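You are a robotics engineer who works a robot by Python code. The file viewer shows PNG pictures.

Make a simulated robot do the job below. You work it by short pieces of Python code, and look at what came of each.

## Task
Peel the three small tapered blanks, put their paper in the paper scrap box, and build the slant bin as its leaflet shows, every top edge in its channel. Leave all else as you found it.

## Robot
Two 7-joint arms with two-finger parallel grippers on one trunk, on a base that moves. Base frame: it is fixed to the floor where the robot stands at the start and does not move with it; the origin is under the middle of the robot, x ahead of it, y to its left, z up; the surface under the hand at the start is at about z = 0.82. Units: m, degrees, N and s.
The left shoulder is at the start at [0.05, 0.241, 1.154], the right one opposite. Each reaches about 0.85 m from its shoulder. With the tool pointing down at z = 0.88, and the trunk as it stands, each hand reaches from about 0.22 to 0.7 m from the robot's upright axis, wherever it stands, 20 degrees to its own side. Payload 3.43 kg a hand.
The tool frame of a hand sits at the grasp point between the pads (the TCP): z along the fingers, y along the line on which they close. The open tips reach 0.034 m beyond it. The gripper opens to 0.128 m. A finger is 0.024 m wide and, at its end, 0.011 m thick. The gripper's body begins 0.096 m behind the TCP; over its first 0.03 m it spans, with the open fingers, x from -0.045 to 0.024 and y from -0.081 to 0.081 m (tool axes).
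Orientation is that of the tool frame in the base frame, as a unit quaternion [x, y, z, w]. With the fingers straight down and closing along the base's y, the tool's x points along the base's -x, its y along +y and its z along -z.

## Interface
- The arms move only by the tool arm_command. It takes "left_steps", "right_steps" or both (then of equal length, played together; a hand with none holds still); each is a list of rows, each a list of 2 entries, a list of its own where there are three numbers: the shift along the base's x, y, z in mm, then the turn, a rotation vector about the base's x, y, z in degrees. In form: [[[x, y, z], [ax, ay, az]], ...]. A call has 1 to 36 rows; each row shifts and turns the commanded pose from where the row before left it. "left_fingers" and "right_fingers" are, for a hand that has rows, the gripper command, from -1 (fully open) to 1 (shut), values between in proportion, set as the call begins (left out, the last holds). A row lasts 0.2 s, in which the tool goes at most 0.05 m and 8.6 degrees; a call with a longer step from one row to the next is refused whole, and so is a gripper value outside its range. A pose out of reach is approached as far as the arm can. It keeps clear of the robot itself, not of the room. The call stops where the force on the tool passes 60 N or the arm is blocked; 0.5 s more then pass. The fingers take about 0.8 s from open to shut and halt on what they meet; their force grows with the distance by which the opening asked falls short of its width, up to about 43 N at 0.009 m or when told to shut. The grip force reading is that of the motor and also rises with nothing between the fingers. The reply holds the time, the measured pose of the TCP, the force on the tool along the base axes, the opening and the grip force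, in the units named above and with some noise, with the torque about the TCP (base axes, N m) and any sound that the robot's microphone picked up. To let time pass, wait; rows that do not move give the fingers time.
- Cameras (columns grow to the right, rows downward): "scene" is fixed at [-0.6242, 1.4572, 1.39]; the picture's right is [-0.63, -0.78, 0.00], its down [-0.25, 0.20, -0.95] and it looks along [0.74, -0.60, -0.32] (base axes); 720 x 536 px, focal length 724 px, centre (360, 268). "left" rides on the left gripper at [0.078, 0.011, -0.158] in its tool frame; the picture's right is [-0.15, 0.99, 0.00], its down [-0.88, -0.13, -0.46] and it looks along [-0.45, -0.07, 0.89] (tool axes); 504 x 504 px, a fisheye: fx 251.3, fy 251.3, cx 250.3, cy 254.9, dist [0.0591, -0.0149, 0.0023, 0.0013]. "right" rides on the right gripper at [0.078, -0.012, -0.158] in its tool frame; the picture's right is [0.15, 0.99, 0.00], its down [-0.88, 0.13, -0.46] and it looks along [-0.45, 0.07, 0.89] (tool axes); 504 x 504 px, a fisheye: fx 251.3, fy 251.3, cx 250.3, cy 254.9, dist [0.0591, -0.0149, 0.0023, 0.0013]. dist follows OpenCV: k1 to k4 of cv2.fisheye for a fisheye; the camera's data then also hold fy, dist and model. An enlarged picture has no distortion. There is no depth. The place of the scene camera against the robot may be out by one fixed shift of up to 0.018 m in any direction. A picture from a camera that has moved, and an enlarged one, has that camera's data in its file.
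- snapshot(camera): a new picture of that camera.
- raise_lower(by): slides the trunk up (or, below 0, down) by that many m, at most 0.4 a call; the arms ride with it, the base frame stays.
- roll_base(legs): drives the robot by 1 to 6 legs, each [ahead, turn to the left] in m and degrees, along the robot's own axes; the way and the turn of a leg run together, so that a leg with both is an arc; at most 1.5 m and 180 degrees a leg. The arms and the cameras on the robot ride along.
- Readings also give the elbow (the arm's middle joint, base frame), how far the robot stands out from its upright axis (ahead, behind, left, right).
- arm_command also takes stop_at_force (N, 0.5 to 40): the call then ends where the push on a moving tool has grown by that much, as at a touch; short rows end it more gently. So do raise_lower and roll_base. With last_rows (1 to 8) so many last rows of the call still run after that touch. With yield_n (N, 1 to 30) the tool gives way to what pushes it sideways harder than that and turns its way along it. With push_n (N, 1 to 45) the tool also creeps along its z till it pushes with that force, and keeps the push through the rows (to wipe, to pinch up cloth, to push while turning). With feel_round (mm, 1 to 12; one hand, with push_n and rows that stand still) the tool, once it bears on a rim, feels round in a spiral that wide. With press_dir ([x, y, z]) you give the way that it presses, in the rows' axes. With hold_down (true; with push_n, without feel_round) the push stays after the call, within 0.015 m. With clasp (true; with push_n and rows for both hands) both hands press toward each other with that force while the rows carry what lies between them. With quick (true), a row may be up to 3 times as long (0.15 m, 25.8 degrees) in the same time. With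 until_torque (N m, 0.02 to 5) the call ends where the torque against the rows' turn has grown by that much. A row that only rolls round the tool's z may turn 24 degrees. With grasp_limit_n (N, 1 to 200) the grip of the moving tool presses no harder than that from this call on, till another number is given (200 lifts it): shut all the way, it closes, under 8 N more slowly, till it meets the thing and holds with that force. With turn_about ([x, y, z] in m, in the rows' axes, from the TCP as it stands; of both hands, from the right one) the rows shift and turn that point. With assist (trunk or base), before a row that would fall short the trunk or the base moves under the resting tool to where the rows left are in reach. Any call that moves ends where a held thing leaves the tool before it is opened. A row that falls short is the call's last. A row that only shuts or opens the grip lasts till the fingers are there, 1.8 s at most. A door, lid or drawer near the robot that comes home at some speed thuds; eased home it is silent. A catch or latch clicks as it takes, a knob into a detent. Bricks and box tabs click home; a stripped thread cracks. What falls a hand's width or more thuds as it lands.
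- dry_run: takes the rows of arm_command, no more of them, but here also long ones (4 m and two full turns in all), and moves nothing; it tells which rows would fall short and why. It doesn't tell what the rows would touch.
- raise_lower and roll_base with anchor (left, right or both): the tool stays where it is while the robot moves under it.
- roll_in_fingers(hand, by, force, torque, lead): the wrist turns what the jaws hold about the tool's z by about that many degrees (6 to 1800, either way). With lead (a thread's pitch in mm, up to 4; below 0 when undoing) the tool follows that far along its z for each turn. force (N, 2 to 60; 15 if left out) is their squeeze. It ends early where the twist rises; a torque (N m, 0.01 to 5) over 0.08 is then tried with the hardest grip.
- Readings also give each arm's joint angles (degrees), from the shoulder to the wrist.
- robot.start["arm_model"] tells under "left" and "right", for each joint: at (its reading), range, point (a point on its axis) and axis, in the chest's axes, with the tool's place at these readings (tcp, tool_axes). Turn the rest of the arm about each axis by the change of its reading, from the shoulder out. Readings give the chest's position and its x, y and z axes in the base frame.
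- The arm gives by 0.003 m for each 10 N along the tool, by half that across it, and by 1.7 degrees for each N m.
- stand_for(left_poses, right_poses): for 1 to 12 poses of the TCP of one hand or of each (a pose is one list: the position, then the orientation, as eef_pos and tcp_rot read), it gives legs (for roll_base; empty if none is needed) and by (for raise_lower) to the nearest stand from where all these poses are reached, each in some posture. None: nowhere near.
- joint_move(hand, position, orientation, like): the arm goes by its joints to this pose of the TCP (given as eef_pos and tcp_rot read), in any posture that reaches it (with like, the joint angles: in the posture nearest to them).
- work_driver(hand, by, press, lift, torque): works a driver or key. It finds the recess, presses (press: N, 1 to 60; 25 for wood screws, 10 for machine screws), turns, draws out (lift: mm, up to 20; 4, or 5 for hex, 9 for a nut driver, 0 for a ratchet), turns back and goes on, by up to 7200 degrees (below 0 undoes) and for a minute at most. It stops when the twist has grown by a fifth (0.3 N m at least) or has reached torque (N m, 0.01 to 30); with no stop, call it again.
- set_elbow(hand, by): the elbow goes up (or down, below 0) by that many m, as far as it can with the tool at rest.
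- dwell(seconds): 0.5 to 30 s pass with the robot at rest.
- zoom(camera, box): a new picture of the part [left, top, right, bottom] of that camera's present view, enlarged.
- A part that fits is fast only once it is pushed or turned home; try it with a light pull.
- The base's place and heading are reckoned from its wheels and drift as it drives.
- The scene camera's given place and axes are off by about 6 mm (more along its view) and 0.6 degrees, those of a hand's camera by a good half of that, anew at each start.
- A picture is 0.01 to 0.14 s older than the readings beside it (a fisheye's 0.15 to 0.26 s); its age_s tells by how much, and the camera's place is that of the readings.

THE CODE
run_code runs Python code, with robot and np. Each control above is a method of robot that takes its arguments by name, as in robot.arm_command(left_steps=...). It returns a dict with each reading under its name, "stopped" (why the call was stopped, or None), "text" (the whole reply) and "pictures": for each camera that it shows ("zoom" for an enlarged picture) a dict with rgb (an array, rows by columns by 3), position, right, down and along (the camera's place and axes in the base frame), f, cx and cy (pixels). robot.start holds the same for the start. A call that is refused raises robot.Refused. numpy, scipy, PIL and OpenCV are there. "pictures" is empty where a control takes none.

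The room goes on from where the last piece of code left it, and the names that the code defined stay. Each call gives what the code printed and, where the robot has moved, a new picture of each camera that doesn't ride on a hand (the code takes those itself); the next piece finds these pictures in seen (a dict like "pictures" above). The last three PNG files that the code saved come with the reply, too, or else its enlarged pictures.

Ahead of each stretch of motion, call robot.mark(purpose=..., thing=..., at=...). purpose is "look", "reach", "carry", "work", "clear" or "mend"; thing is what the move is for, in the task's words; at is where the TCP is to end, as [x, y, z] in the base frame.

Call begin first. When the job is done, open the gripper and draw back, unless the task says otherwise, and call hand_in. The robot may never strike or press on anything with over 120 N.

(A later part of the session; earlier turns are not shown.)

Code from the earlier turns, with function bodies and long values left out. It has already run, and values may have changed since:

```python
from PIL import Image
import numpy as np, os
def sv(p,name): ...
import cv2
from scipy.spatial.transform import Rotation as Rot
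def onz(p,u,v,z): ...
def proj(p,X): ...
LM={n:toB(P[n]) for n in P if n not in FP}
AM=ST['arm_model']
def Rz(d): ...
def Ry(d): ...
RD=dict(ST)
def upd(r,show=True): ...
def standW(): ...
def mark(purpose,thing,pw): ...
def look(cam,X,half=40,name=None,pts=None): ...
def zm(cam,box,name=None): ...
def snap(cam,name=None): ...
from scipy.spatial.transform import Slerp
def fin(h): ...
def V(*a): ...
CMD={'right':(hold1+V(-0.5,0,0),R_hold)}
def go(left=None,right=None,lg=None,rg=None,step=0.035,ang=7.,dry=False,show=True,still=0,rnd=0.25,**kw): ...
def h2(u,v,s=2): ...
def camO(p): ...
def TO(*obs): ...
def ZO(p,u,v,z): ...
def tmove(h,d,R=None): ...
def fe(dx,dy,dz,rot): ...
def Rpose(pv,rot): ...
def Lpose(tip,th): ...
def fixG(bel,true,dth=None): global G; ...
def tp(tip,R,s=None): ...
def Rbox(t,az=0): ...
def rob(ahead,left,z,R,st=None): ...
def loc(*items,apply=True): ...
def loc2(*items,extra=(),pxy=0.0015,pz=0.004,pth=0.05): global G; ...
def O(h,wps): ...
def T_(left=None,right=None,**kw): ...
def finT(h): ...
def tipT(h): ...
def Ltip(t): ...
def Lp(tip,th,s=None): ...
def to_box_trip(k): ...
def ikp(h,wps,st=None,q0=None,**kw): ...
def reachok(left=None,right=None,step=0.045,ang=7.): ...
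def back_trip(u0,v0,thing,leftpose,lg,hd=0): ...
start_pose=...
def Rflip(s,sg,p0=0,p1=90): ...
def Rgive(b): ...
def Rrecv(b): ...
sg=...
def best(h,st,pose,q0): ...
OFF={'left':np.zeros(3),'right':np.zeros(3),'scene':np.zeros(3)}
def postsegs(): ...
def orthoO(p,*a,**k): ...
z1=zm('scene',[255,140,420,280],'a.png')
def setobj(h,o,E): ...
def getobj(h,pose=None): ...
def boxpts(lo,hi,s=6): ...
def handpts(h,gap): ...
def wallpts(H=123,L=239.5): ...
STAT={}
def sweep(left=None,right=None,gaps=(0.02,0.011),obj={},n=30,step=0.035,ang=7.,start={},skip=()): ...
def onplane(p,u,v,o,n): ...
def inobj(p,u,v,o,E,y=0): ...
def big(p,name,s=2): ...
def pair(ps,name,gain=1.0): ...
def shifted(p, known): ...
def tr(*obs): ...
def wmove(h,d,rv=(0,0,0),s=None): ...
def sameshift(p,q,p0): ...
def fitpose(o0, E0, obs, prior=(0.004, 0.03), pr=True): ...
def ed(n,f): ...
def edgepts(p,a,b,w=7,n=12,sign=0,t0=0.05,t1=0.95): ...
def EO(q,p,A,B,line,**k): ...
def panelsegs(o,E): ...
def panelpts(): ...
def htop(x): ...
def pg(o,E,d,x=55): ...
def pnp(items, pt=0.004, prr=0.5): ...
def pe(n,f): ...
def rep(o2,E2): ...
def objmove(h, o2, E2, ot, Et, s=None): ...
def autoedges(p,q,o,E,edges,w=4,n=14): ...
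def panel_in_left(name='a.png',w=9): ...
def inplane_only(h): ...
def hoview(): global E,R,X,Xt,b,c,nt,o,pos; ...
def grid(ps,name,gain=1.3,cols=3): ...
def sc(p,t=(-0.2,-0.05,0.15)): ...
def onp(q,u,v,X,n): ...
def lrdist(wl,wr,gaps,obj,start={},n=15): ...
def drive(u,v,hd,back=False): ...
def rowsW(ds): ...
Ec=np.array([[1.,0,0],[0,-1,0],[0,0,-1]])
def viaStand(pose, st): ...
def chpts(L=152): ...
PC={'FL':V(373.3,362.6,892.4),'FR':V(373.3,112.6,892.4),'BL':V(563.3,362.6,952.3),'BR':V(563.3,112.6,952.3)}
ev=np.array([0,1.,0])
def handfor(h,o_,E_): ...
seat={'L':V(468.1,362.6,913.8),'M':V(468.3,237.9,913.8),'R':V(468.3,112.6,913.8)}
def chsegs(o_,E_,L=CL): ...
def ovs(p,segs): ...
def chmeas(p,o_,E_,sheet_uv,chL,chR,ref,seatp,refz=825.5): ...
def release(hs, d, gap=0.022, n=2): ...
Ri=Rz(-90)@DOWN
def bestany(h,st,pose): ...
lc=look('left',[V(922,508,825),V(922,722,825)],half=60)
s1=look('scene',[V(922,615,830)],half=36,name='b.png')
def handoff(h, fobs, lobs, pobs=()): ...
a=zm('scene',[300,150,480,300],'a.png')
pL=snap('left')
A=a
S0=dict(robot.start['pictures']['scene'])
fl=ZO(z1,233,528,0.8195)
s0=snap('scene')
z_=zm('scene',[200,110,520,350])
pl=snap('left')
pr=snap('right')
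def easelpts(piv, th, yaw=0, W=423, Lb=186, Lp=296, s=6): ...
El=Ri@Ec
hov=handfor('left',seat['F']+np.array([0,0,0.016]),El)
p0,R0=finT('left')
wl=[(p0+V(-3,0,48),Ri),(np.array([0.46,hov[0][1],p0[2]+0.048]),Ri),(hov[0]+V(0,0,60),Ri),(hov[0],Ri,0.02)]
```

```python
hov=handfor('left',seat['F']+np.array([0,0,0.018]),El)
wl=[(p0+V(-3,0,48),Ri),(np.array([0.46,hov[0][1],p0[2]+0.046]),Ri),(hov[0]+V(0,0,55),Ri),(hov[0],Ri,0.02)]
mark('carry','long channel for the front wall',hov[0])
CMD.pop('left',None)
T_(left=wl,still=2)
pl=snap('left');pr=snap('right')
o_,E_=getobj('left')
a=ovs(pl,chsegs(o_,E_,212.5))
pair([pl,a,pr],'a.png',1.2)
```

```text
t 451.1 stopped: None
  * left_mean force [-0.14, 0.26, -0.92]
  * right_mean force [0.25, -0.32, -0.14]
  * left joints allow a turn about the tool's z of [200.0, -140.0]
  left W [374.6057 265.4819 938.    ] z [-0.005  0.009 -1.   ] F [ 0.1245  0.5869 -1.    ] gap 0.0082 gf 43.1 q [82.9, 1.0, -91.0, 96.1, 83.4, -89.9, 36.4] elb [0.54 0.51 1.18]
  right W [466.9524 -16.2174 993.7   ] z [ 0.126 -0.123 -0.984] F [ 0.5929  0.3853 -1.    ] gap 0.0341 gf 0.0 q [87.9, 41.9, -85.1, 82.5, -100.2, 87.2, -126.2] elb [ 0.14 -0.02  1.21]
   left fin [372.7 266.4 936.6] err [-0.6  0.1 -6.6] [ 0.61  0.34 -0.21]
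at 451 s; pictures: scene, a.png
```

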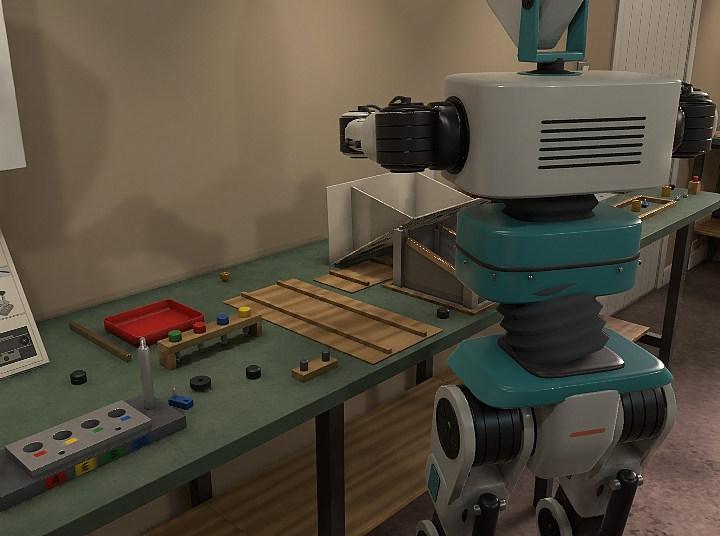

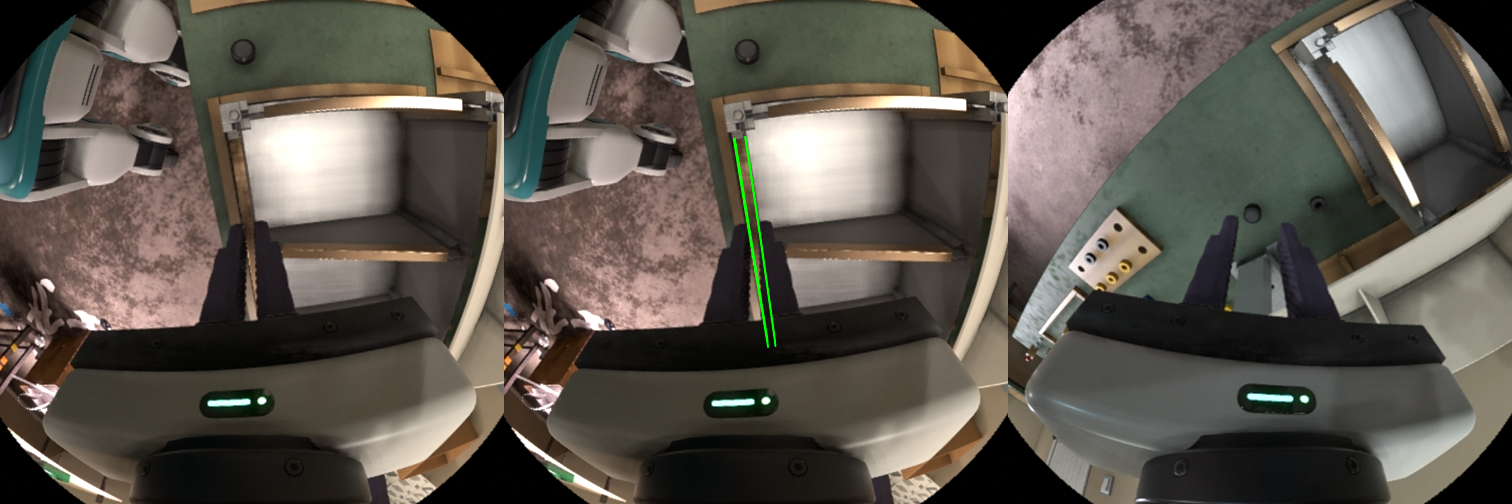

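```python
o_,E_=getobj('left');print(o_,E_)
zA=look('left',[V(373.3,350,895)],half=30)
zB=look('left',[V(373.3,300,895)],half=55)
zC=look('right',[V(373.3,125,895)],half=30)
sg=chsegs(o_,E_,212.5)+postsegs('FL')+postsegs('FR') if True else []
pair([zA,zB,zC],'a.png',1.3)
pair([ovs(zA,sg),ovs(zB,sg),ovs(zC,sg)],'b.png',1.3)
```

```text
[0.3724 0.2387 0.8935] [[ 0.0037 -1.      0.006 ]
 [ 0.9999  0.0036 -0.0107]
 [ 0.0106  0.006   0.9999]]
Traceback (most recent call last):
  File "code224", line 5, in <module>
    sg=chsegs(o_,E_,212.5)+postsegs('FL')+postsegs('FR') if True else []
                           ~~~~~~~~^^^^^^
TypeError: postsegs() takes 0 positional arguments but 1 was given
at 451 s; pictures: 1704_zoom.png, 1706_zoom.png, 1708_zoom.png
```

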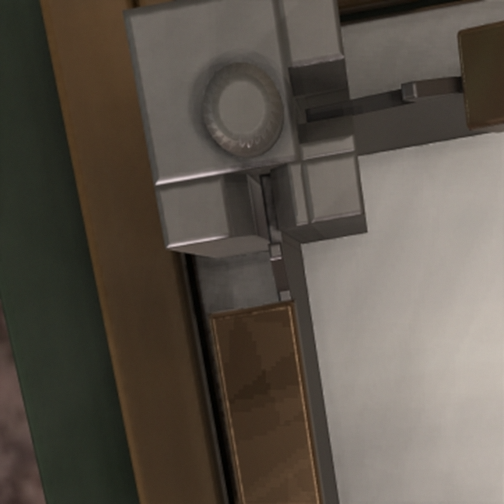

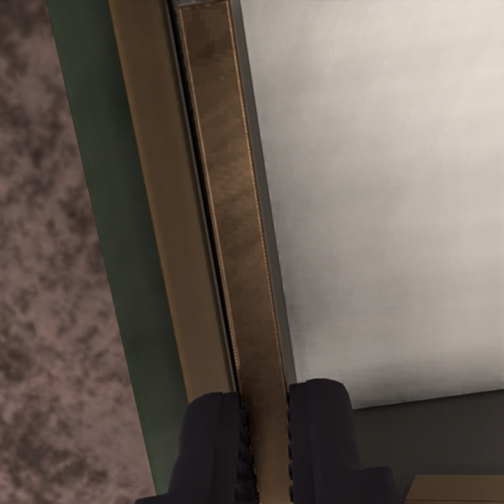

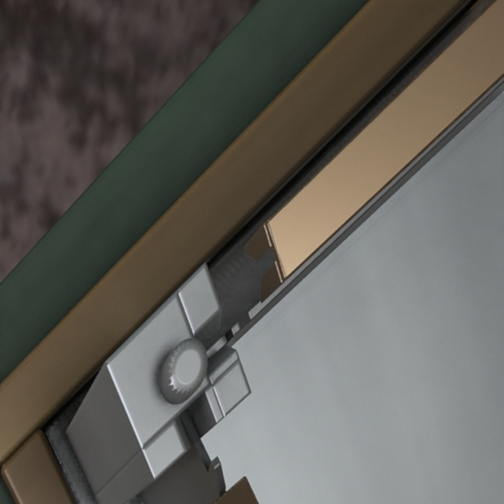

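```python
sg=chsegs(o_,E_,212.5)+postsegs()+[np.array([seat['F']+V(0,-110,0),seat['F']+V(0,110,0)])]
pair([ovs(zA,sg),ovs(zC,sg)],'b.png',1.3)
big(zA,'a.png',2) if 'big' in globals() else None
print({k:(v*1000).round(1) for k,v in LM.items() if k[:2] in('FL','FR')})
```

```text
{'FL_o': array([362.9, 373.3, 892.4]), 'FL_r': array([362.8, 351.4, 892.4]), 'FL_b': array([384.6, 372.9, 892.3]), 'FR_o': array([363. , 102.3, 892.6]), 'FR_l': array([362.8, 124. , 892.5]), 'FR_i': array([384.5, 123.8, 892.5]), 'FR_b': array([384.3, 102.4, 892.6]), 'FR_l0': array([362.7, 123.9, 822.5]), 'FR_i0': array([384.6, 123.8, 822.4]), 'FLo': array([362.3, 373.6, 892.4]), 'FLo0': array([362.3, 373.6, 822.3]), 'FLi': array([384.3, 351.6, 892.4]), 'FLi0': array([384.3, 351.6, 822.3]), 'FLw': array([362.3, 351.6, 892.4]), 'FLw0': array([362.3, 351.6, 822.3]), 'FLs': array([384.3, 373.6, 892.4]), 'FLs0': array([384.3, 373.6, 822.3]), 'FRo': array([362.3, 101.6, 892.4]), 'FRo0': array([362.3, 101.6, 822.3]), 'FRi': array([384.3, 123.6, 892.4]), 'FRi0': array([384.3, 123.6, 822.3]), 'FRw': array([362.3, 123.6, 892.4]), 'FRw0': array([362.3, 123.6, 822.3]), 'FRs': array([384.3, 101.6, 892.4]), 'FRs0': array([384.3, 101.6, 822.3])}
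at 451 s; pictures: b.png, a.png
```

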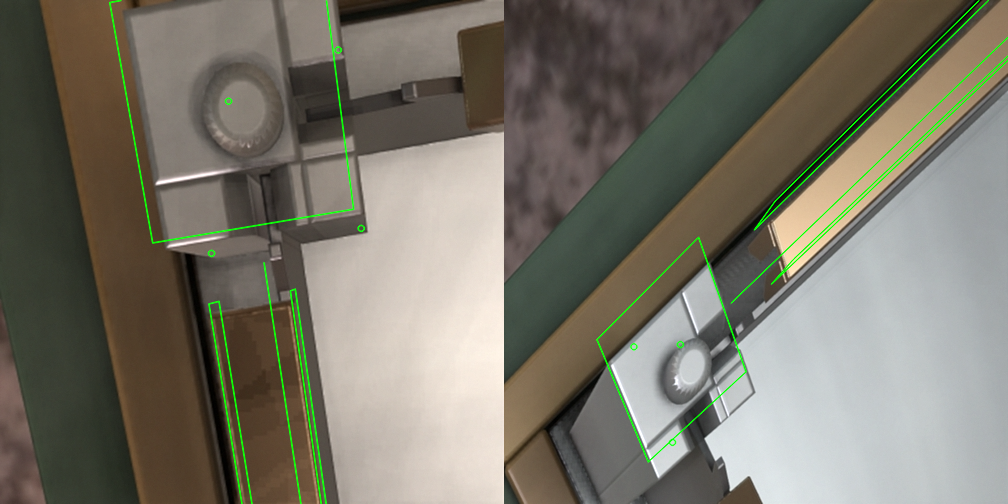

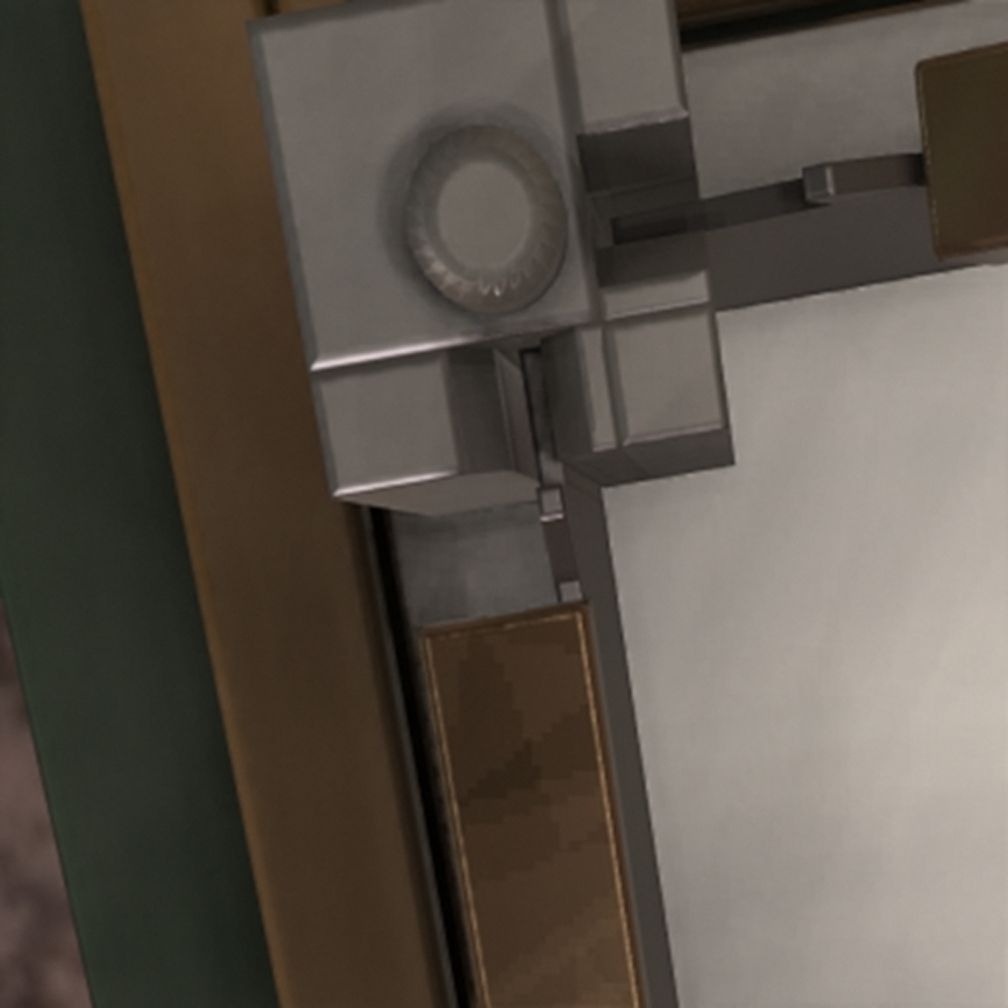

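```python
qA=shifted(zA,[('FLo',*h2(247,22)),('FLw',*h2(333,497)),('FLi',*h2(727,425)),('FLi0',*h2(735,463))])
qC=shifted(zC,[('FRo',107,362),('FRw',206,263),('FRi',251,393),('FRs',155,477)])
for zt in (0.904,0.906,0.908):
    print(zt,[ (onz(qA,*h2(*x),zt)*1000).round(1) for x in ((421,627),(587,601))],[(onz(qC,*x,zt)*1000).round(1) for x in ((271,220),(287,277))])
print('sheet',[(onz(qA,*h2(*x),0.8823)*1000).round(1) for x in ((570,592),)],(onz(qA,*h2(550,500),0.8873)*1000).round(1))
big(zC,'a.png',2)
```

```text
left shift [-1.03  0.59  1.64] res [0.13 0.21 0.16 0.19]
right shift [-4.02 -1.16  2.28] res [0.32 0.17 0.17 0.41]
0.904 [array([367.1, 344.5, 904. ]), array([376. , 344.5, 904. ])] [array([365.7, 131.6, 904. ]), array([374. , 131.3, 904. ])]
0.906 [array([367.3, 344.5, 906. ]), array([376. , 344.5, 906. ])] [array([365.9, 130.9, 906. ]), array([374.1, 130.6, 906. ])]
0.908 [array([367.5, 344.5, 908. ]), array([376.1, 344.5, 908. ])] [array([366. , 130.2, 908. ]), array([374.1, 129.9, 908. ])]
sheet [array([374. , 345. , 882.3])] [373.9 349.7 887.3]
at 451 s; pictures: a.png
```

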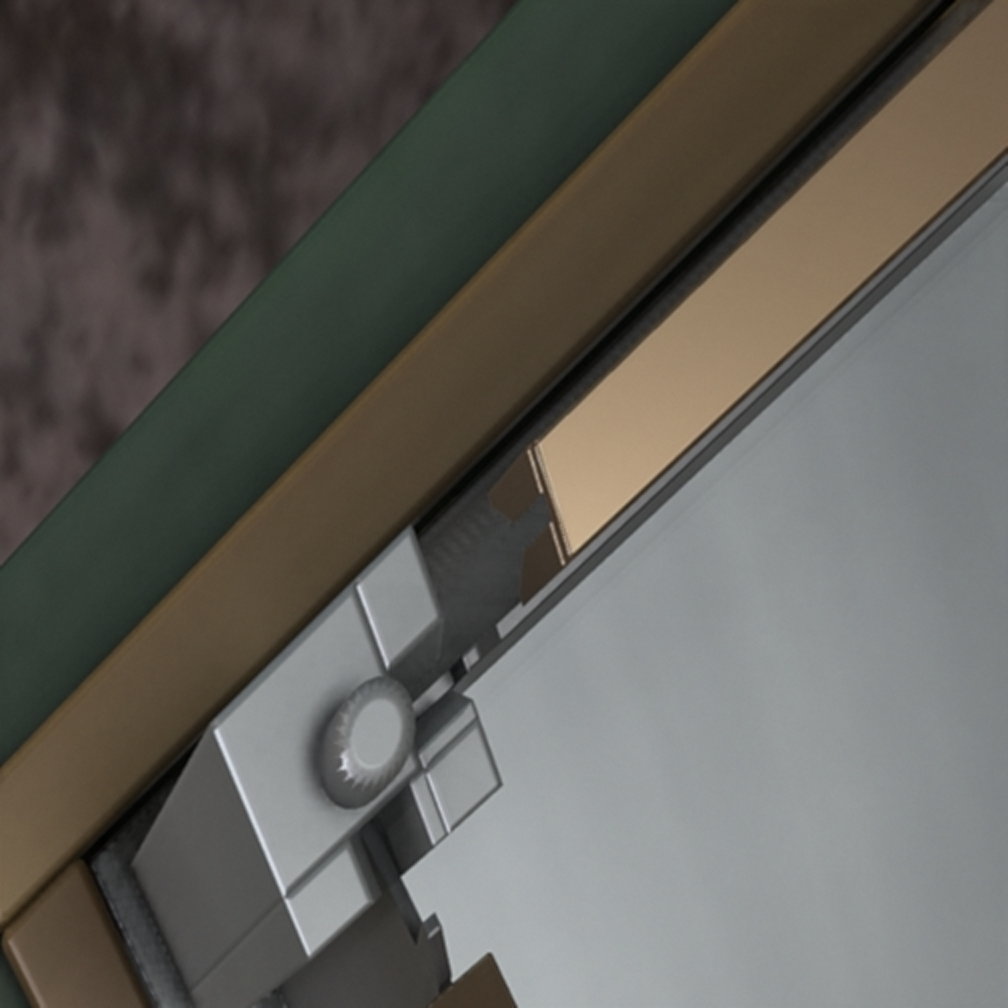

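```python
print((onz(qC,*h2(468,660),0.8873)*1000).round(1),(onz(qC,*h2(510,625),0.8823)*1000).round(1))
CMD.pop('left',None)
p0,R0=fin('left')
dR=Rot.from_rotvec([-0.6,-0.3,0.35],degrees=True).as_matrix()
om=o_-OFF['left']
pt_=om+V(2.7,0,-7)+dR@(p0-om)
mark('work','long channel onto the front wall',pt_+V(0,0,-16))
go(left=[(pt_,dR@R0)],still=2)
zA=look('left',[V(373.3,350,895)],half=30);zC=look('right',[V(373.3,125,895)],half=30)
pair([zA,zC],'a.png',1.4)
```

```text
[373.7 125.8 887.3] [373.9 131.8 882.3]
t 451.9 stopped: None
  * left_mean force [-0.19, 0.08, -0.58]
  * right_mean force [0.01, 0.22, 0.12]
  * left joints allow a turn about the tool's z of [210.0, -140.0]
  left W [374.3833 264.9157 930.9   ] z [ 0.     0.003 -1.   ] F [-0.3142 -0.0356 -0.7   ] gap 0.0082 gf 43.6 q [82.3, 1.3, -91.7, 96.3, 82.2, -89.1, 36.4] elb [0.54 0.52 1.18]
  right W [466.9524 -16.2174 993.8   ] z [ 0.126 -0.123 -0.984] F [ 0.3142  0.0356 -0.5   ] gap 0.0341 gf 0.0 q [87.9, 41.9, -85.1, 82.5, -100.2, 87.2, -126.2] elb [ 0.14 -0.02  1.21]
   left fin [375.1 265.3 929.9] err [ 0.  -1.5  0.5] [ 0.27 -0.11 -0.35]
at 452 s; pictures: scene, a.png
```

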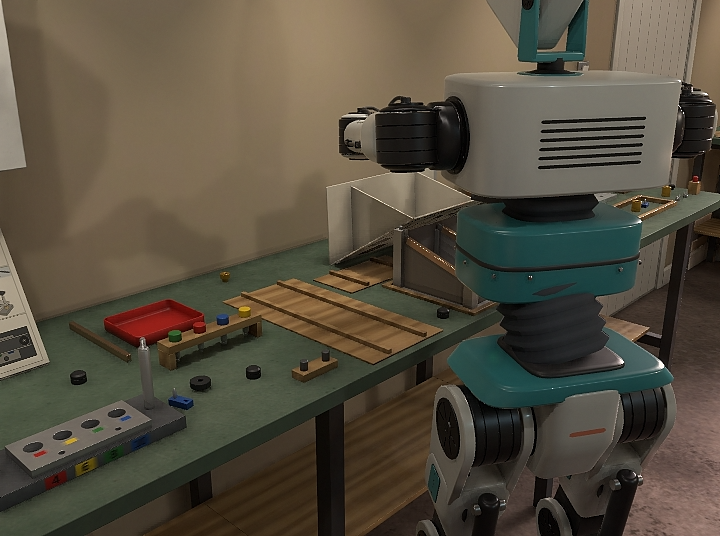

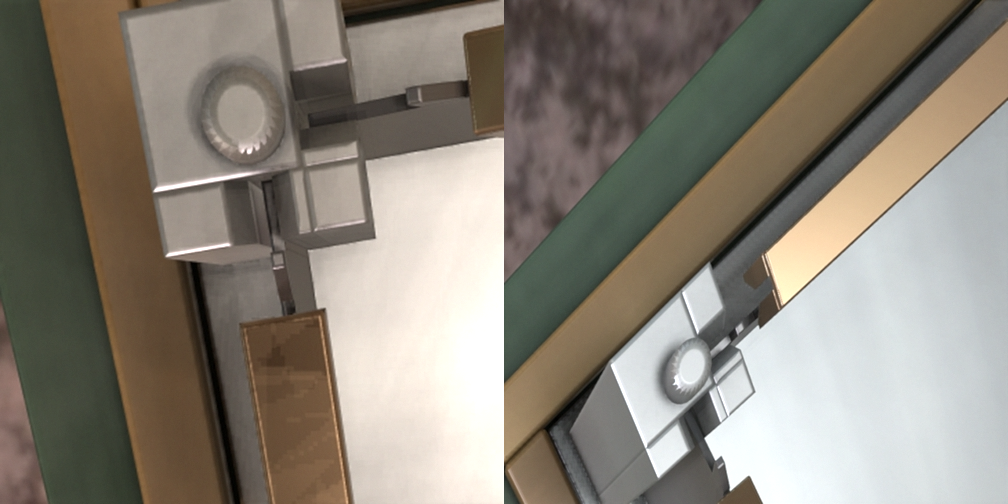

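```python
qA=shifted(zA,[('FLo',118,11),('FLw',164,258),('FLi',371,222),('FLi0',376,238)])
qC=shifted(zC,[('FRo',107,362),('FRw',206,263),('FRi',251,393),('FRs',155,477)])
zt=0.8995
print([ (onz(qA,*x,zt)*1000).round(1) for x in ((240,323),(326,309))],[(onz(qC,*x,zt)*1000).round(1) for x in ((263,251),(280,307))])
print('sheet',(onz(qA,288,308,0.8823)*1000).round(1),(onz(qA,279,260,0.8873)*1000).round(1))
```

```text
left shift [-1.31  1.75  0.12] res [0.06 0.09 0.16 0.11]
right shift [-4.81 -1.18  2.55] res [0.33 0.21 0.2  0.44]
[array([369.7, 344.3, 899.5]), array([378.8, 344.3, 899.5])] [array([368.1, 130.5, 899.5]), array([376.7, 130.3, 899.5])]
sheet [373.9 344.9 882.3] [374.  349.7 887.3]
at 452 s; pictures: none, as the robot has not moved
```

```python
rows=rowsW([(0.2,0.8,-3),(0,0,-3),(0,0,-3),(0,0,-3),(0,0,-3),(0,0,-3),(0,0,-2.5),(0,0,0)])
rows[0][1]=[0,0,0.3]
r=upd(robot.arm_command(left_steps=rows,stop_at_force=20));CMD.pop('left',None)
print(r['text'][:600])
print(getobj('left')[0])
zA=look('left',[V(373.3,350,890)],half=30);zC=look('right',[V(373.3,125,890)],half=30)
pair([zA,zC],'a.png',1.4)
```

```text
t 453.7 stopped: None
  * left joints allow a turn about the tool's z of [210.0, -140.0]
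  * heard snap
  left W [375.7232 265.4493 915.1   ] z [ 0.012 -0.006 -1.   ] F [ 1.494   0.2964 10.6   ] gap 0.0082 gf 42.8 q [80.9, 1.3, -93.3, 96.6, 79.8, -87.8, 37.4] elb [0.54 0.52 1.17]
  right W [466.896 -16.001 993.9  ] z [ 0.126 -0.122 -0.984] F [-0.1601 -0.2727 -0.4   ] gap 0.0341 gf 0.1 q [87.9, 41.9, -85.1, 82.5, -100.2, 87.2, -126.2] elb [ 0.14 -0.02  1.21]
clock: 453.7
left_eef_pos: [0.3267, 0.3622, 0.9151]
left_tcp_rot: [0.627, 0.779, 0.003, 0.006]
left_contact_force: [1.4, 0.6, 10.6]
left_wrist_torque: [0.01, -0.15, 0.01]
left_finger_gap: 0.0082
left_gripper_force: 42.8
left_joint angles: [80.9, 1.3, -93.3, 96.6, 79.8, -87.8, 37.4]
left_elbow: [0.4313, 0.6426, 1.1669]
right_eef_pos: [0.4743, 0.1058, 0.9939]
right_tcp_rot: [0.281, 0.956, -0.024, 0.085]
right_contact_force: [-0.1, -0.3, -0.4]
right_wrist_torque: [0.01, 0.0, -0.01]
right_finger_gap: 0.0341
right_gripper_force: 0.1
right_joint angles: [87.9, 41.9, -85.1, 82.5, -100.2, 87.2, -126.2
[0.3742 0.2384 0.8717]
at 454 s; pictures: scene, a.png
```

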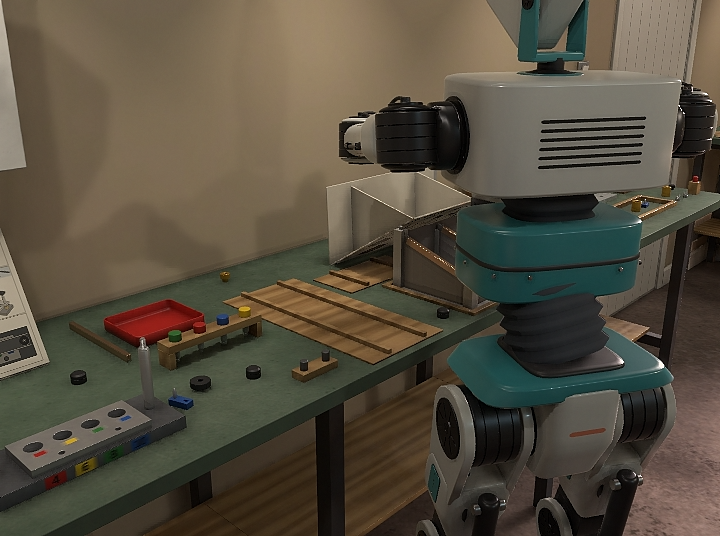

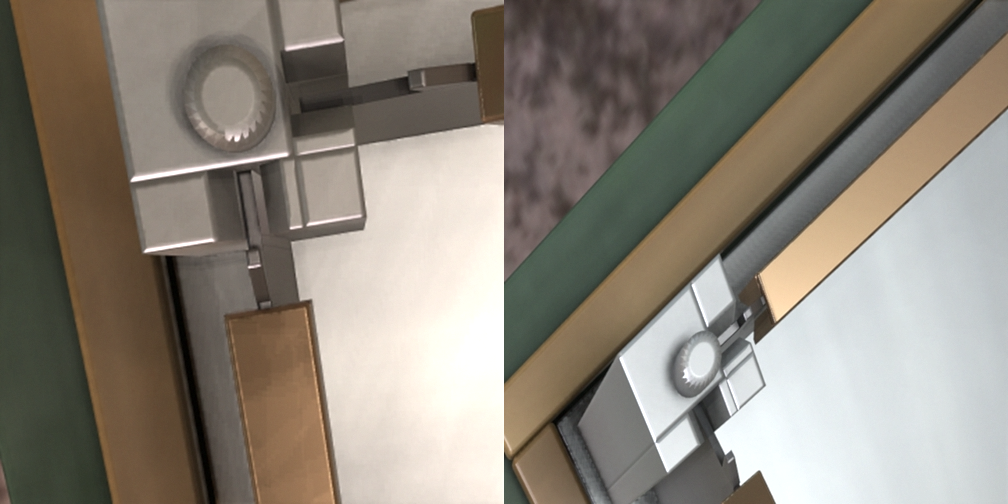

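```python
zD=look('right',[V(373.3,131,882)],half=14);big(zD,'a.png',2)
qC=shifted(zC,[('FRo',116,355),('FRw',216,255),('FRi',262,385),('FRs',164,471)])
for zt in (0.883,0.884,0.886): print([(onz(qC,*x,zt)*1000).round(1) for x in ((256,272),(273,321))])
print(r.get('left_wrist_torque'))
```

```text
right shift [-4.85 -1.36  2.78] res [0.41 0.28 0.1  0.48]
[array([368.7, 131.8, 883. ]), array([377.1, 131.9, 883. ])]
[array([368.8, 131.5, 884. ]), array([377.1, 131.5, 884. ])]
[array([368.9, 130.8, 886. ]), array([377.1, 130.9, 886. ])]
[0.01, -0.15, 0.01]
at 454 s; pictures: a.png
```

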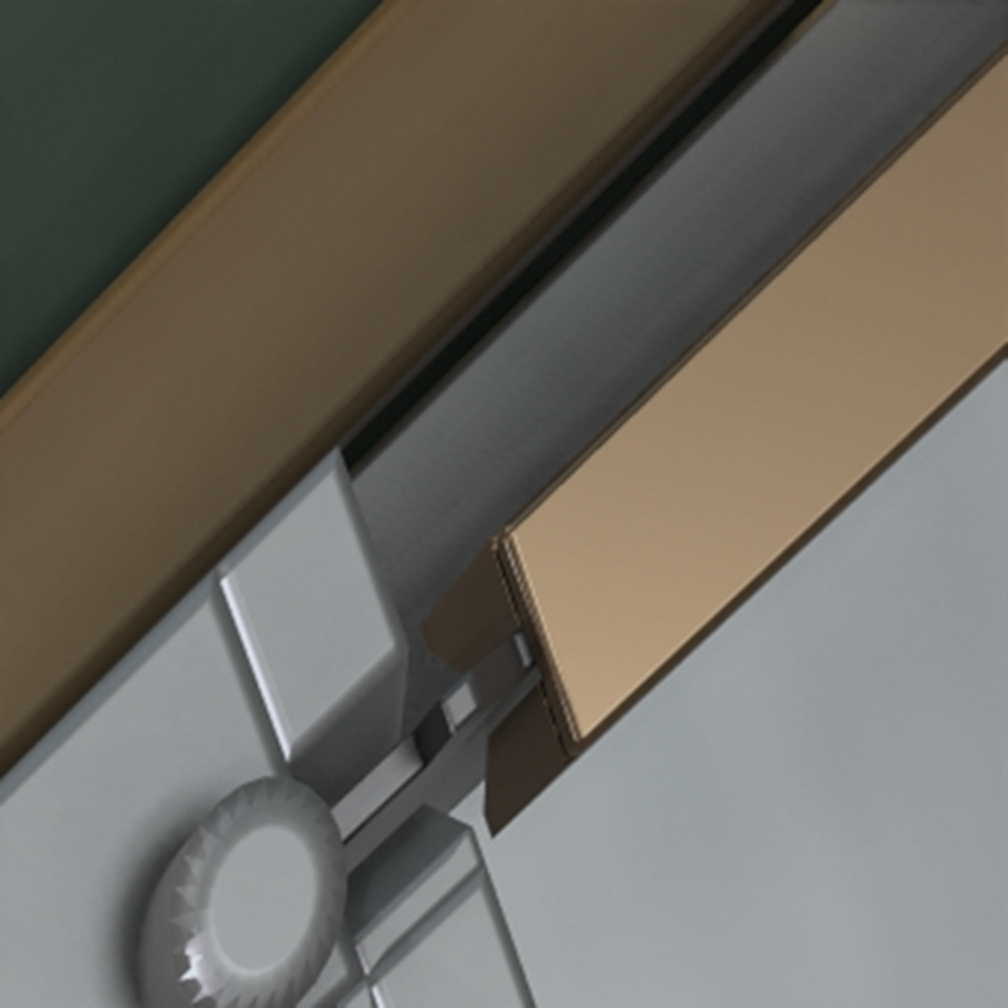

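```python
STAT['chF']=boxpts((369,131,871),(378,345,884))
print(AM['left']['range'],standW())
bS=np.array([np.cos(np.radians(60)),0,np.sin(np.radians(60))])
def epose(piv,th,yaw): return V(*piv),Rz(yaw)@Ry(-th)
def egrip(e,t=200,out=0,cam=1,phi=0):
    o,E=e;z=np.array([0,-1.,0]);x=bS*cam;R=np.stack([x,np.cross(z,x),z],1)
    nn=np.cross(bS,[0,1.,0]);R=Rot.from_rotvec(nn*phi,degrees=True).as_matrix()@R
    return o+E@(bS*t/1000+V(0,out,0)),E@R
seq=[((782,363,823),87.5,1.6),((782,363,823),65,1.6),((765,420,823),45,1),((750,465,823),25,0.3),((750,465,821),0,0.3)]
for cam in (1,-1):
  for dz in (0,-0.1,-0.2):
    st=list(standW());st[3]+=dz
    print('cam',cam,'dz',dz)
    q=None
    for s_ in seq:
        g=egrip(epose(*s_),200,0,cam)
        if q is None: res=bestany('left',st,g)
        else: res=best('left',st,g,q)
        q=res[0];print('  ',s_[1],(g[0]*1000).round(),res)
```

```text
[[-66.0, 170.0], [-23.0, 147.0], [-147.0, 147.0], [2.0, 144.0], [-164.0, 164.0], [-115.0, 115.0], [-172.0, 172.0]] (np.float64(0.11491131283790679), np.float64(0.5076519596260717), np.float64(-31.17826393865912), 1.2173)
cam 1 dz 0
   87.5 [613. 358. 930.] (array([  62.,   57., -108.,   95., -126.,  -39.,  -47.]), 38, 0)
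   65 [667. 360. 987.] (array([  75.,   58., -113.,   92., -131.,  -39.,  -11.]), 33, 0)
   45 [ 713.  419. 1016.] (array([  86.,   63., -123.,   86., -138.,  -49.,   22.]), 24, 0)
   25 [ 767.  465. 1022.] (array([  87.,   61., -126.,   70., -142.,  -61.,   52.]), 21, 0)
   0 [850. 466. 994.] (array([  71.,   38., -123.,   18., -137.,  -84.,   92.]), 16, 0)
cam 1 dz -0.1
   87.5 [613. 358. 930.] (array([  74.,   66., -107.,  109., -126.,  -28.,  -42.]), 35, 0)
   65 [667. 360. 987.] (array([  92.,   65., -117.,  103., -133.,  -30.,   -1.]), 30, 0)
   45 [ 713.  419. 1016.] (array([ 106.,   69., -128.,   96., -145.,  -41.,   36.]), 19, 0)
   25 [ 767.  465. 1022.] (array([ 106.,   67., -131.,   80., -150.,  -55.,   65.]), 14, 0)
   0 [850. 466. 994.] (array([  91.,   50., -127.,   45., -144.,  -72.,   95.]), 20, 0)
cam 1 dz -0.2
   87.5 [613. 358. 930.] (array([ 29.,  62., -35., 118., 129., -18.,  62.]), 26, 0)
   65 [667. 360. 987.] (array([ 44.,  62., -38., 108., 131., -27.,  90.]), 33, 0)
   45 [ 713.  419. 1016.] (array([ 38.,  60., -20.,  99., 132., -45., 110.]), 32, 0)
   25 [ 767.  465. 1022.] (array([ 42.,  56., -14.,  83., 132., -60., 126.]), 32, 0)
   0 [850. 466. 994.] (array([ 60.,  47., -24.,  51., 131., -73., 137.]), 33, 0)
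cam -1 dz 0
   87.5 [613. 358. 930.] (array([ 26.,  54., -59.,  95.,   8.,  28., -15.]), 49, 0)
   65 [667. 360. 987.] (array([ 43.,  59., -69.,  92.,  11.,  30.,  15.]), 52, 0)
   45 [ 713.  419. 1016.] (array([ 50.,  66., -74.,  86.,  11.,  42.,  42.]), 58, 0)
   25 [ 767.  465. 1022.] (array([ 53.,  64., -73.,  70.,   5.,  55.,  70.]), 60, 0)
   0 [850. 466. 994.] (array([ 62.,  39., -72.,  18.,  -4.,  82.,  99.]), 16, 0)
cam -1 dz -0.1
   87.5 [613. 358. 930.] (array([ 43.,  65., -69., 109.,  21.,  20., -16.]), 35, 0)
   65 [667. 360. 987.] (array([ 63.,  67., -81., 103.,  17.,  24.,  22.]), 41, 0)
   45 [ 713.  419. 1016.] (array([ 62.,  72., -74.,  96.,   4.,  36.,  59.]), 48, 0)
   25 [ 767.  465. 1022.] (array([ 63.,  70., -71.,  80.,  -1.,  50.,  84.]), 64, 0)
   0 [850. 466. 994.] (array([ 69.,  53., -76.,  45.,  -3.,  68., 109.]), 43, 0)
cam -1 dz -0.2
   87.5 [613. 358. 930.] (array([ 74.,  72., -89., 118.,  32.,  14., -12.]), 26, 0)
   65 [667. 360. 987.] (array([ 87.,  70., -91., 108.,   9.,  20.,  43.]), 36, 0)
   45 [ 713.  419. 1016.] (array([ 82.,  75., -80.,  99.,  -5.,  34.,  79.]), 45, 0)
   25 [ 767.  465. 1022.] (array([ 75.,  72., -69.,  83., -10.,  49., 102.]), 61, 0)
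   0 [850. 466. 994.] (array([ 79.,  57., -74.,  51., -10.,  65., 122.]), 49, 0)
at 454 s; pictures: none, as the robot has not moved
```

```python
zS=zm('scene',[205,160,445,340]);big(zS,'a.png',2)
print(STAT['wall'].min(0),STAT['wall'].max(0),STAT['knob'].mean(0))
pl=snap('left');big(pl,'b.png',2)
```

```text
[0.947 0.4   0.819] [0.947 1.096 1.395] [0.876  0.607  0.8285]
at 454 s; pictures: a.png, b.png
```

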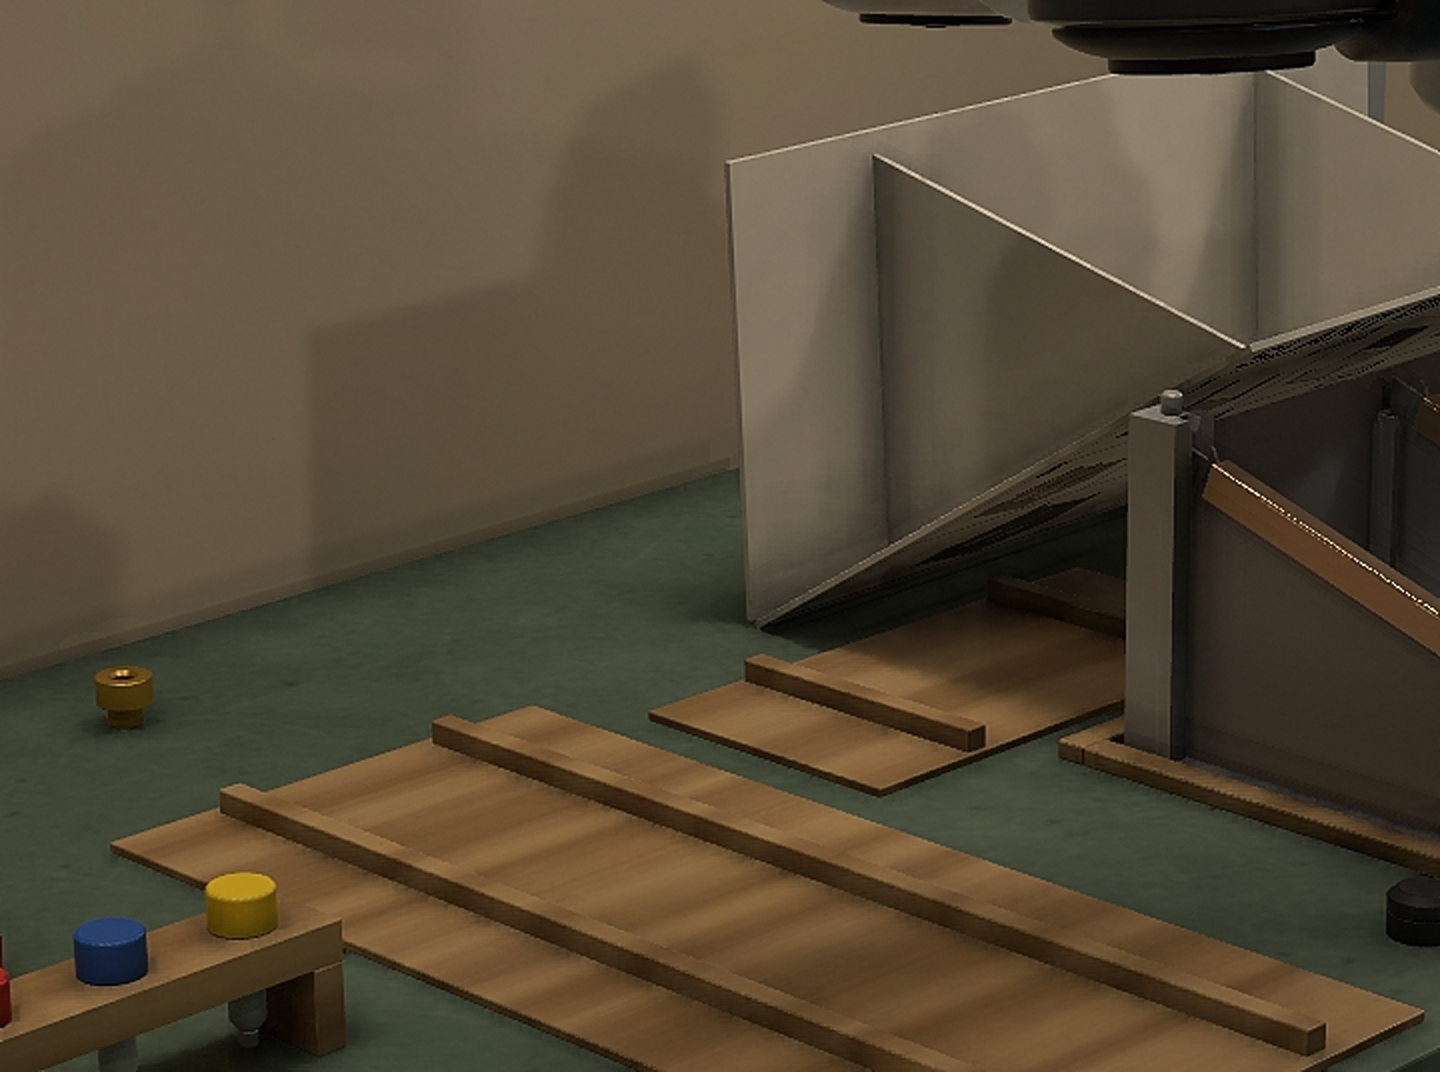

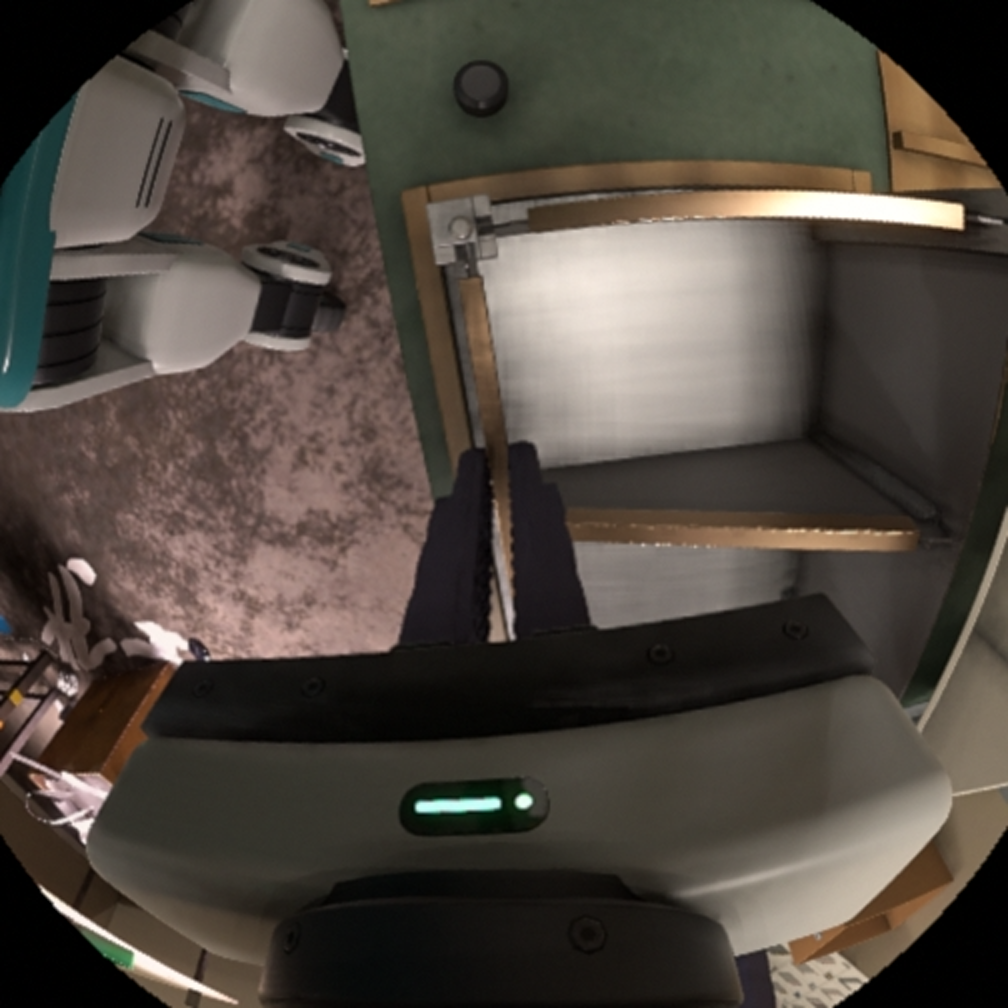

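```python
qS=camO(zS)
f=lambda x,y,z:(onz(qS,*h2(x,y),z/1000)*1000).round(0)
print('small',[f(*x,822) for x in ((650,713),(880,791),(1078,568))],'rail',[f(*x,832) for x in ((746,660),(763,654),(967,731),(985,725))])
print('big',[f(*x,822) for x in ((110,846),(532,705),(1424,1014))],'rail',[f(*x,832) for x in ((433,721),(452,715),(1306,1027),(1326,1021),(221,790))])
print('wall',[f(*x,819) for x in ((0,683),(320,589),(735,469))],[f(*x,819) for x in ((0,670),(320,577),(735,458))])
print('pivot',f(762,629,819),f(750,622,823))
for n_,x in (('top',(1250,349)),('baserear',(728,162)),('piv',(760,628))):
    print(n_,[onp(qS,*h2(*x),(0,v_,0),np.array([0,1.,0])).round(0) for v_ in (356,363)])
print('BL stud',proj(qS,np.array([PC['BL']+V(0,0,7.6)]))*2 if PC['BL'][0]<5 else proj(qS,np.array([V(*PC['BL'])+V(0,0,7.6)]))*2)
```

```text
small [array([733., 467., 822.]), array([610., 468., 822.]), array([735., 218., 822.])] rail [array([730., 419., 832.]), array([730., 409., 832.]), array([612., 419., 832.]), array([612., 410., 832.])]
big [array([769., 694., 822.]), array([773., 492., 822.]), array([343., 494., 822.])] rail [array([765., 548., 832.]), array([764., 539., 832.]), array([350., 546., 832.]), array([349., 538., 832.]), array([764., 648., 832.])]
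wall [array([950., 613., 819.]), array([953., 451., 819.]), array([954., 207., 819.])] [array([963., 604., 819.]), array([965., 440., 819.]), array([967., 194., 819.])]
pivot [780. 361. 819.] [782. 366. 823.]
top [array([533., 356., 981.]), array([527., 363., 983.])]
baserear [array([ 801.,  356., 1009.]), array([ 794.,  363., 1011.])]
piv [array([786., 356., 817.]), array([779., 363., 820.])]
BL stud [[1171.5829  392.5441]]
at 454 s; pictures: none, as the robot has not moved
```

```python
STAT['rackS']=np.concatenate([boxpts((610,218,819),(735,468,822)),boxpts((612,409,822),(730,419,832))])
STAT['rackB']=np.concatenate([boxpts((343,492,819),(773,695,822),8),boxpts((349,538,822),(765,548,832)),boxpts((349,638,822),(765,648,832))])
STAT['pins']=boxpts((580,735,819),(616,940,876))
STAT['tray']=boxpts((700,790,819),(820,935,850),8)
STAT['wall']=boxpts((950,-100,819),(950.1,1100,1400),8)
e0=epose(*seq[0])
p0,R0=finT('left')
def eseq(cam,t=197):
    S=[((781,363,823),87.5,1.6),((781,363,824),75,1.6),((778,370,825),62,1.5),((768,420,826),46,1),((756,465,826),30,0.3),((754,468,825),15,0.3),((754,468,821),0,0.3)]
    return [egrip(epose(*s_),t,0,cam) for s_ in S]
for cam in (1,-1):
    print('CAM',cam)
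    es=eseq(cam);g0=es[0];pre=egrip(e0,197,60,cam)
    sl=Slerp([0,1],Rot.from_matrix([Ri,pre[1]])) if 'Slerp' in globals() else None
    from scipy.spatial.transform import Slerp
    sl=Slerp([0,1],Rot.from_matrix([Ri,pre[1]]))
    ap=[(p0+V(0,0,50),Ri),(V(420,400,1030),sl(0.3).as_matrix()),(V(540,480,1020),sl(0.75).as_matrix()),(pre[0]+V(0,15,10),pre[1]),pre]
    sweep(left=ap,gaps=(0.03,0.034),n=60,start={'left':(p0+V(0,0,25),Ri)})
    sweep(left=es,gaps=(0.03,0.034),n=60,start={'left':pre},skip=('leaflet',))
    reachok(left=O('left',ap+es),step=0.06,ang=12)
    ikp('left',ap+es)
```

```text
CAM 1
{('left', 'FL'): (60, 8), ('left', 'front'): (23, 0), ('left', 'pM'): (17, 0), ('left', 'chM'): (15, 0), ('left', 'chF'): (24, 0), ('right', 'leaflet'): (34, 0), ('left', 'chL'): (52, 58), ('left', 'pL'): (39, 59), ('left', 'leaflet'): (26, 59), ('left', 'BL'): (20, 59), ('left', 'back'): (37, 59), ('left', 'rackB'): (5, 59), ('left', 'pins'): (29, 56), ('left', 'table'): (17, 59), ('left', 'rackS'): (48, 59)}
{('left', 'BL'): (11, 6), ('left', 'back'): (25, 8), ('left', 'pL'): (29, 7), ('left', 'chL'): (45, 7), ('left', 'rackS'): (17, 6), ('left', 'rackB'): (5, 0), ('left', 'pins'): (47, 0), ('left', 'table'): (17, 0), ('left', 'wall'): (16, 59), ('left', 'knob'): (75, 59)}
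every row is in reach
left [ 85.   1. -88.  97.  85. -92.  37.] err 0.000 elbow [0.54 0.51 1.19] wrist [0.37 0.26 1.2 ]
left [ 73.  49. -68. 128. 102. -76.  46.] err 0.000 elbow [0.58 0.77 1.16] wrist [0.51 0.49 1.23]
left [ -8.  73.  -7. 116. 141. -51.  18.] err 0.000 elbow [0.44 0.94 1.12] wrist [0.61 0.69 1.09]
left [ -5.  45. -12.  99. 140. -43.  22.] err 0.000 elbow [0.39 0.87 0.99] wrist [0.61 0.67 0.94]
left [ -3.  43. -15.  97. 139. -42.  21.] err 0.000 elbow [0.4  0.86 0.99] wrist [0.61 0.65 0.93]
left [  7.  40. -26.  94. 138. -35.  21.] err 0.000 elbow [0.42 0.83 0.98] wrist [0.61 0.59 0.93]
left [ 13.  43. -28.  94. 139. -35.  39.] err 0.000 elbow [0.45 0.83 1.  ] wrist [0.64 0.6  0.96]
left [ 18.  46. -28.  92. 140. -37.  56.] err 0.000 elbow [0.47 0.83 1.01] wrist [0.67 0.6  0.99]
left [ 18.  49. -20.  86. 140. -48.  75.] err 0.000 elbow [0.47 0.84 1.02] wrist [0.71 0.66 1.02]
left [ 23.  49. -15.  74. 140. -61.  91.] err 0.000 elbow [0.49 0.83 1.03] wrist [0.75 0.7  1.02]
left [ 36.  45. -21.  55. 139. -69. 102.] err 0.000 elbow [0.52 0.79 1.05] wrist [0.8  0.7  1.02]
left [ 61.  32. -33.   8. 138. -88. 101.] err 0.001 elbow [0.57 0.7  1.1 ] wrist [0.85 0.7  0.99]
CAM -1
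{('left', 'FL'): (59, 9), ('left', 'front'): (23, 0), ('left', 'pM'): (17, 0), ('left', 'chM'): (15, 0), ('left', 'chF'): (24, 0), ('right', 'leaflet'): (34, 0), ('left', 'chL'): (51, 58), ('left', 'pL'): (39, 59), ('left', 'leaflet'): (26, 59), ('left', 'BL'): (20, 59), ('left', 'back'): (37, 59), ('left', 'pins'): (28, 56), ('left', 'rackB'): (16, 59), ('left', 'table'): (29, 59), ('left', 'rackS'): (57, 59)}
{('left', 'BL'): (11, 6), ('left', 'back'): (25, 8), ('left', 'pL'): (29, 7), ('left', 'chL'): (45, 7), ('left', 'rackS'): (35, 5), ('left', 'rackB'): (16, 0), ('left', 'pins'): (47, 0), ('left', 'table'): (29, 0), ('left', 'wall'): (7, 59), ('left', 'knob'): (56, 59)}
left hand would fall short: row 5, 6, 7, 8, 9, 10, 11, 12, 13, 20 (row 5: joint 4 at its end (1 is at the shoulder); short by 0.038 m and 11.0 degrees; the last pose is in reach with the trunk moved by -0.05 m; with assist the robot looks for a place from which the rows are in reach)
left [ 85.   1. -88.  97.  85. -92.  37.] err 0.000 elbow [0.54 0.51 1.19] wrist [0.37 0.26 1.2 ]
left [ 90.  39. -84. 143.  69. -85.  36.] err 0.040 elbow [0.59 0.71 1.22] wrist [0.39 0.49 1.24]
left [ 64.  97. -95. 141.  33.   0. -14.] err 0.163 elbow [0.43 0.96 1.22] wrist [0.5  0.7  1.11]
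left [  73.   66. -125.   99.   52.   49.  -46.] err 0.000 elbow [0.54 0.85 1.17] wrist [0.61 0.67 0.94]
left [  72.   62. -125.   97.   55.   49.  -48.] err 0.000 elbow [0.55 0.84 1.16] wrist [0.61 0.65 0.93]
left [  73.   53. -124.   94.   64.   46.  -52.] err 0.000 elbow [0.57 0.8  1.15] wrist [0.61 0.59 0.93]
left [  79.   55. -125.   94.   61.   44.  -33.] err 0.000 elbow [0.57 0.8  1.17] wrist [0.64 0.6  0.96]
left [  84.   57. -125.   92.   56.   44.  -10.] err 0.000 elbow [0.57 0.81 1.19] wrist [0.67 0.6  0.99]
left [  87.   63. -126.   86.   43.   49.   20.] err 0.000 elbow [0.55 0.84 1.2 ] wrist [0.71 0.66 1.02]
left [  87.   63. -125.   74.   36.   59.   46.] err 0.000 elbow [0.55 0.84 1.2 ] wrist [0.75 0.7  1.02]
left [  83.   54. -125.   55.   38.   69.   67.] err 0.000 elbow [0.57 0.8  1.18] wrist [0.8  0.7  1.02]
left [  67.   33. -125.    8.   46.   88.   95.] err 0.001 elbow [0.57 0.7  1.1 ] wrist [0.85 0.7  0.99]
at 454 s; pictures: scene
```

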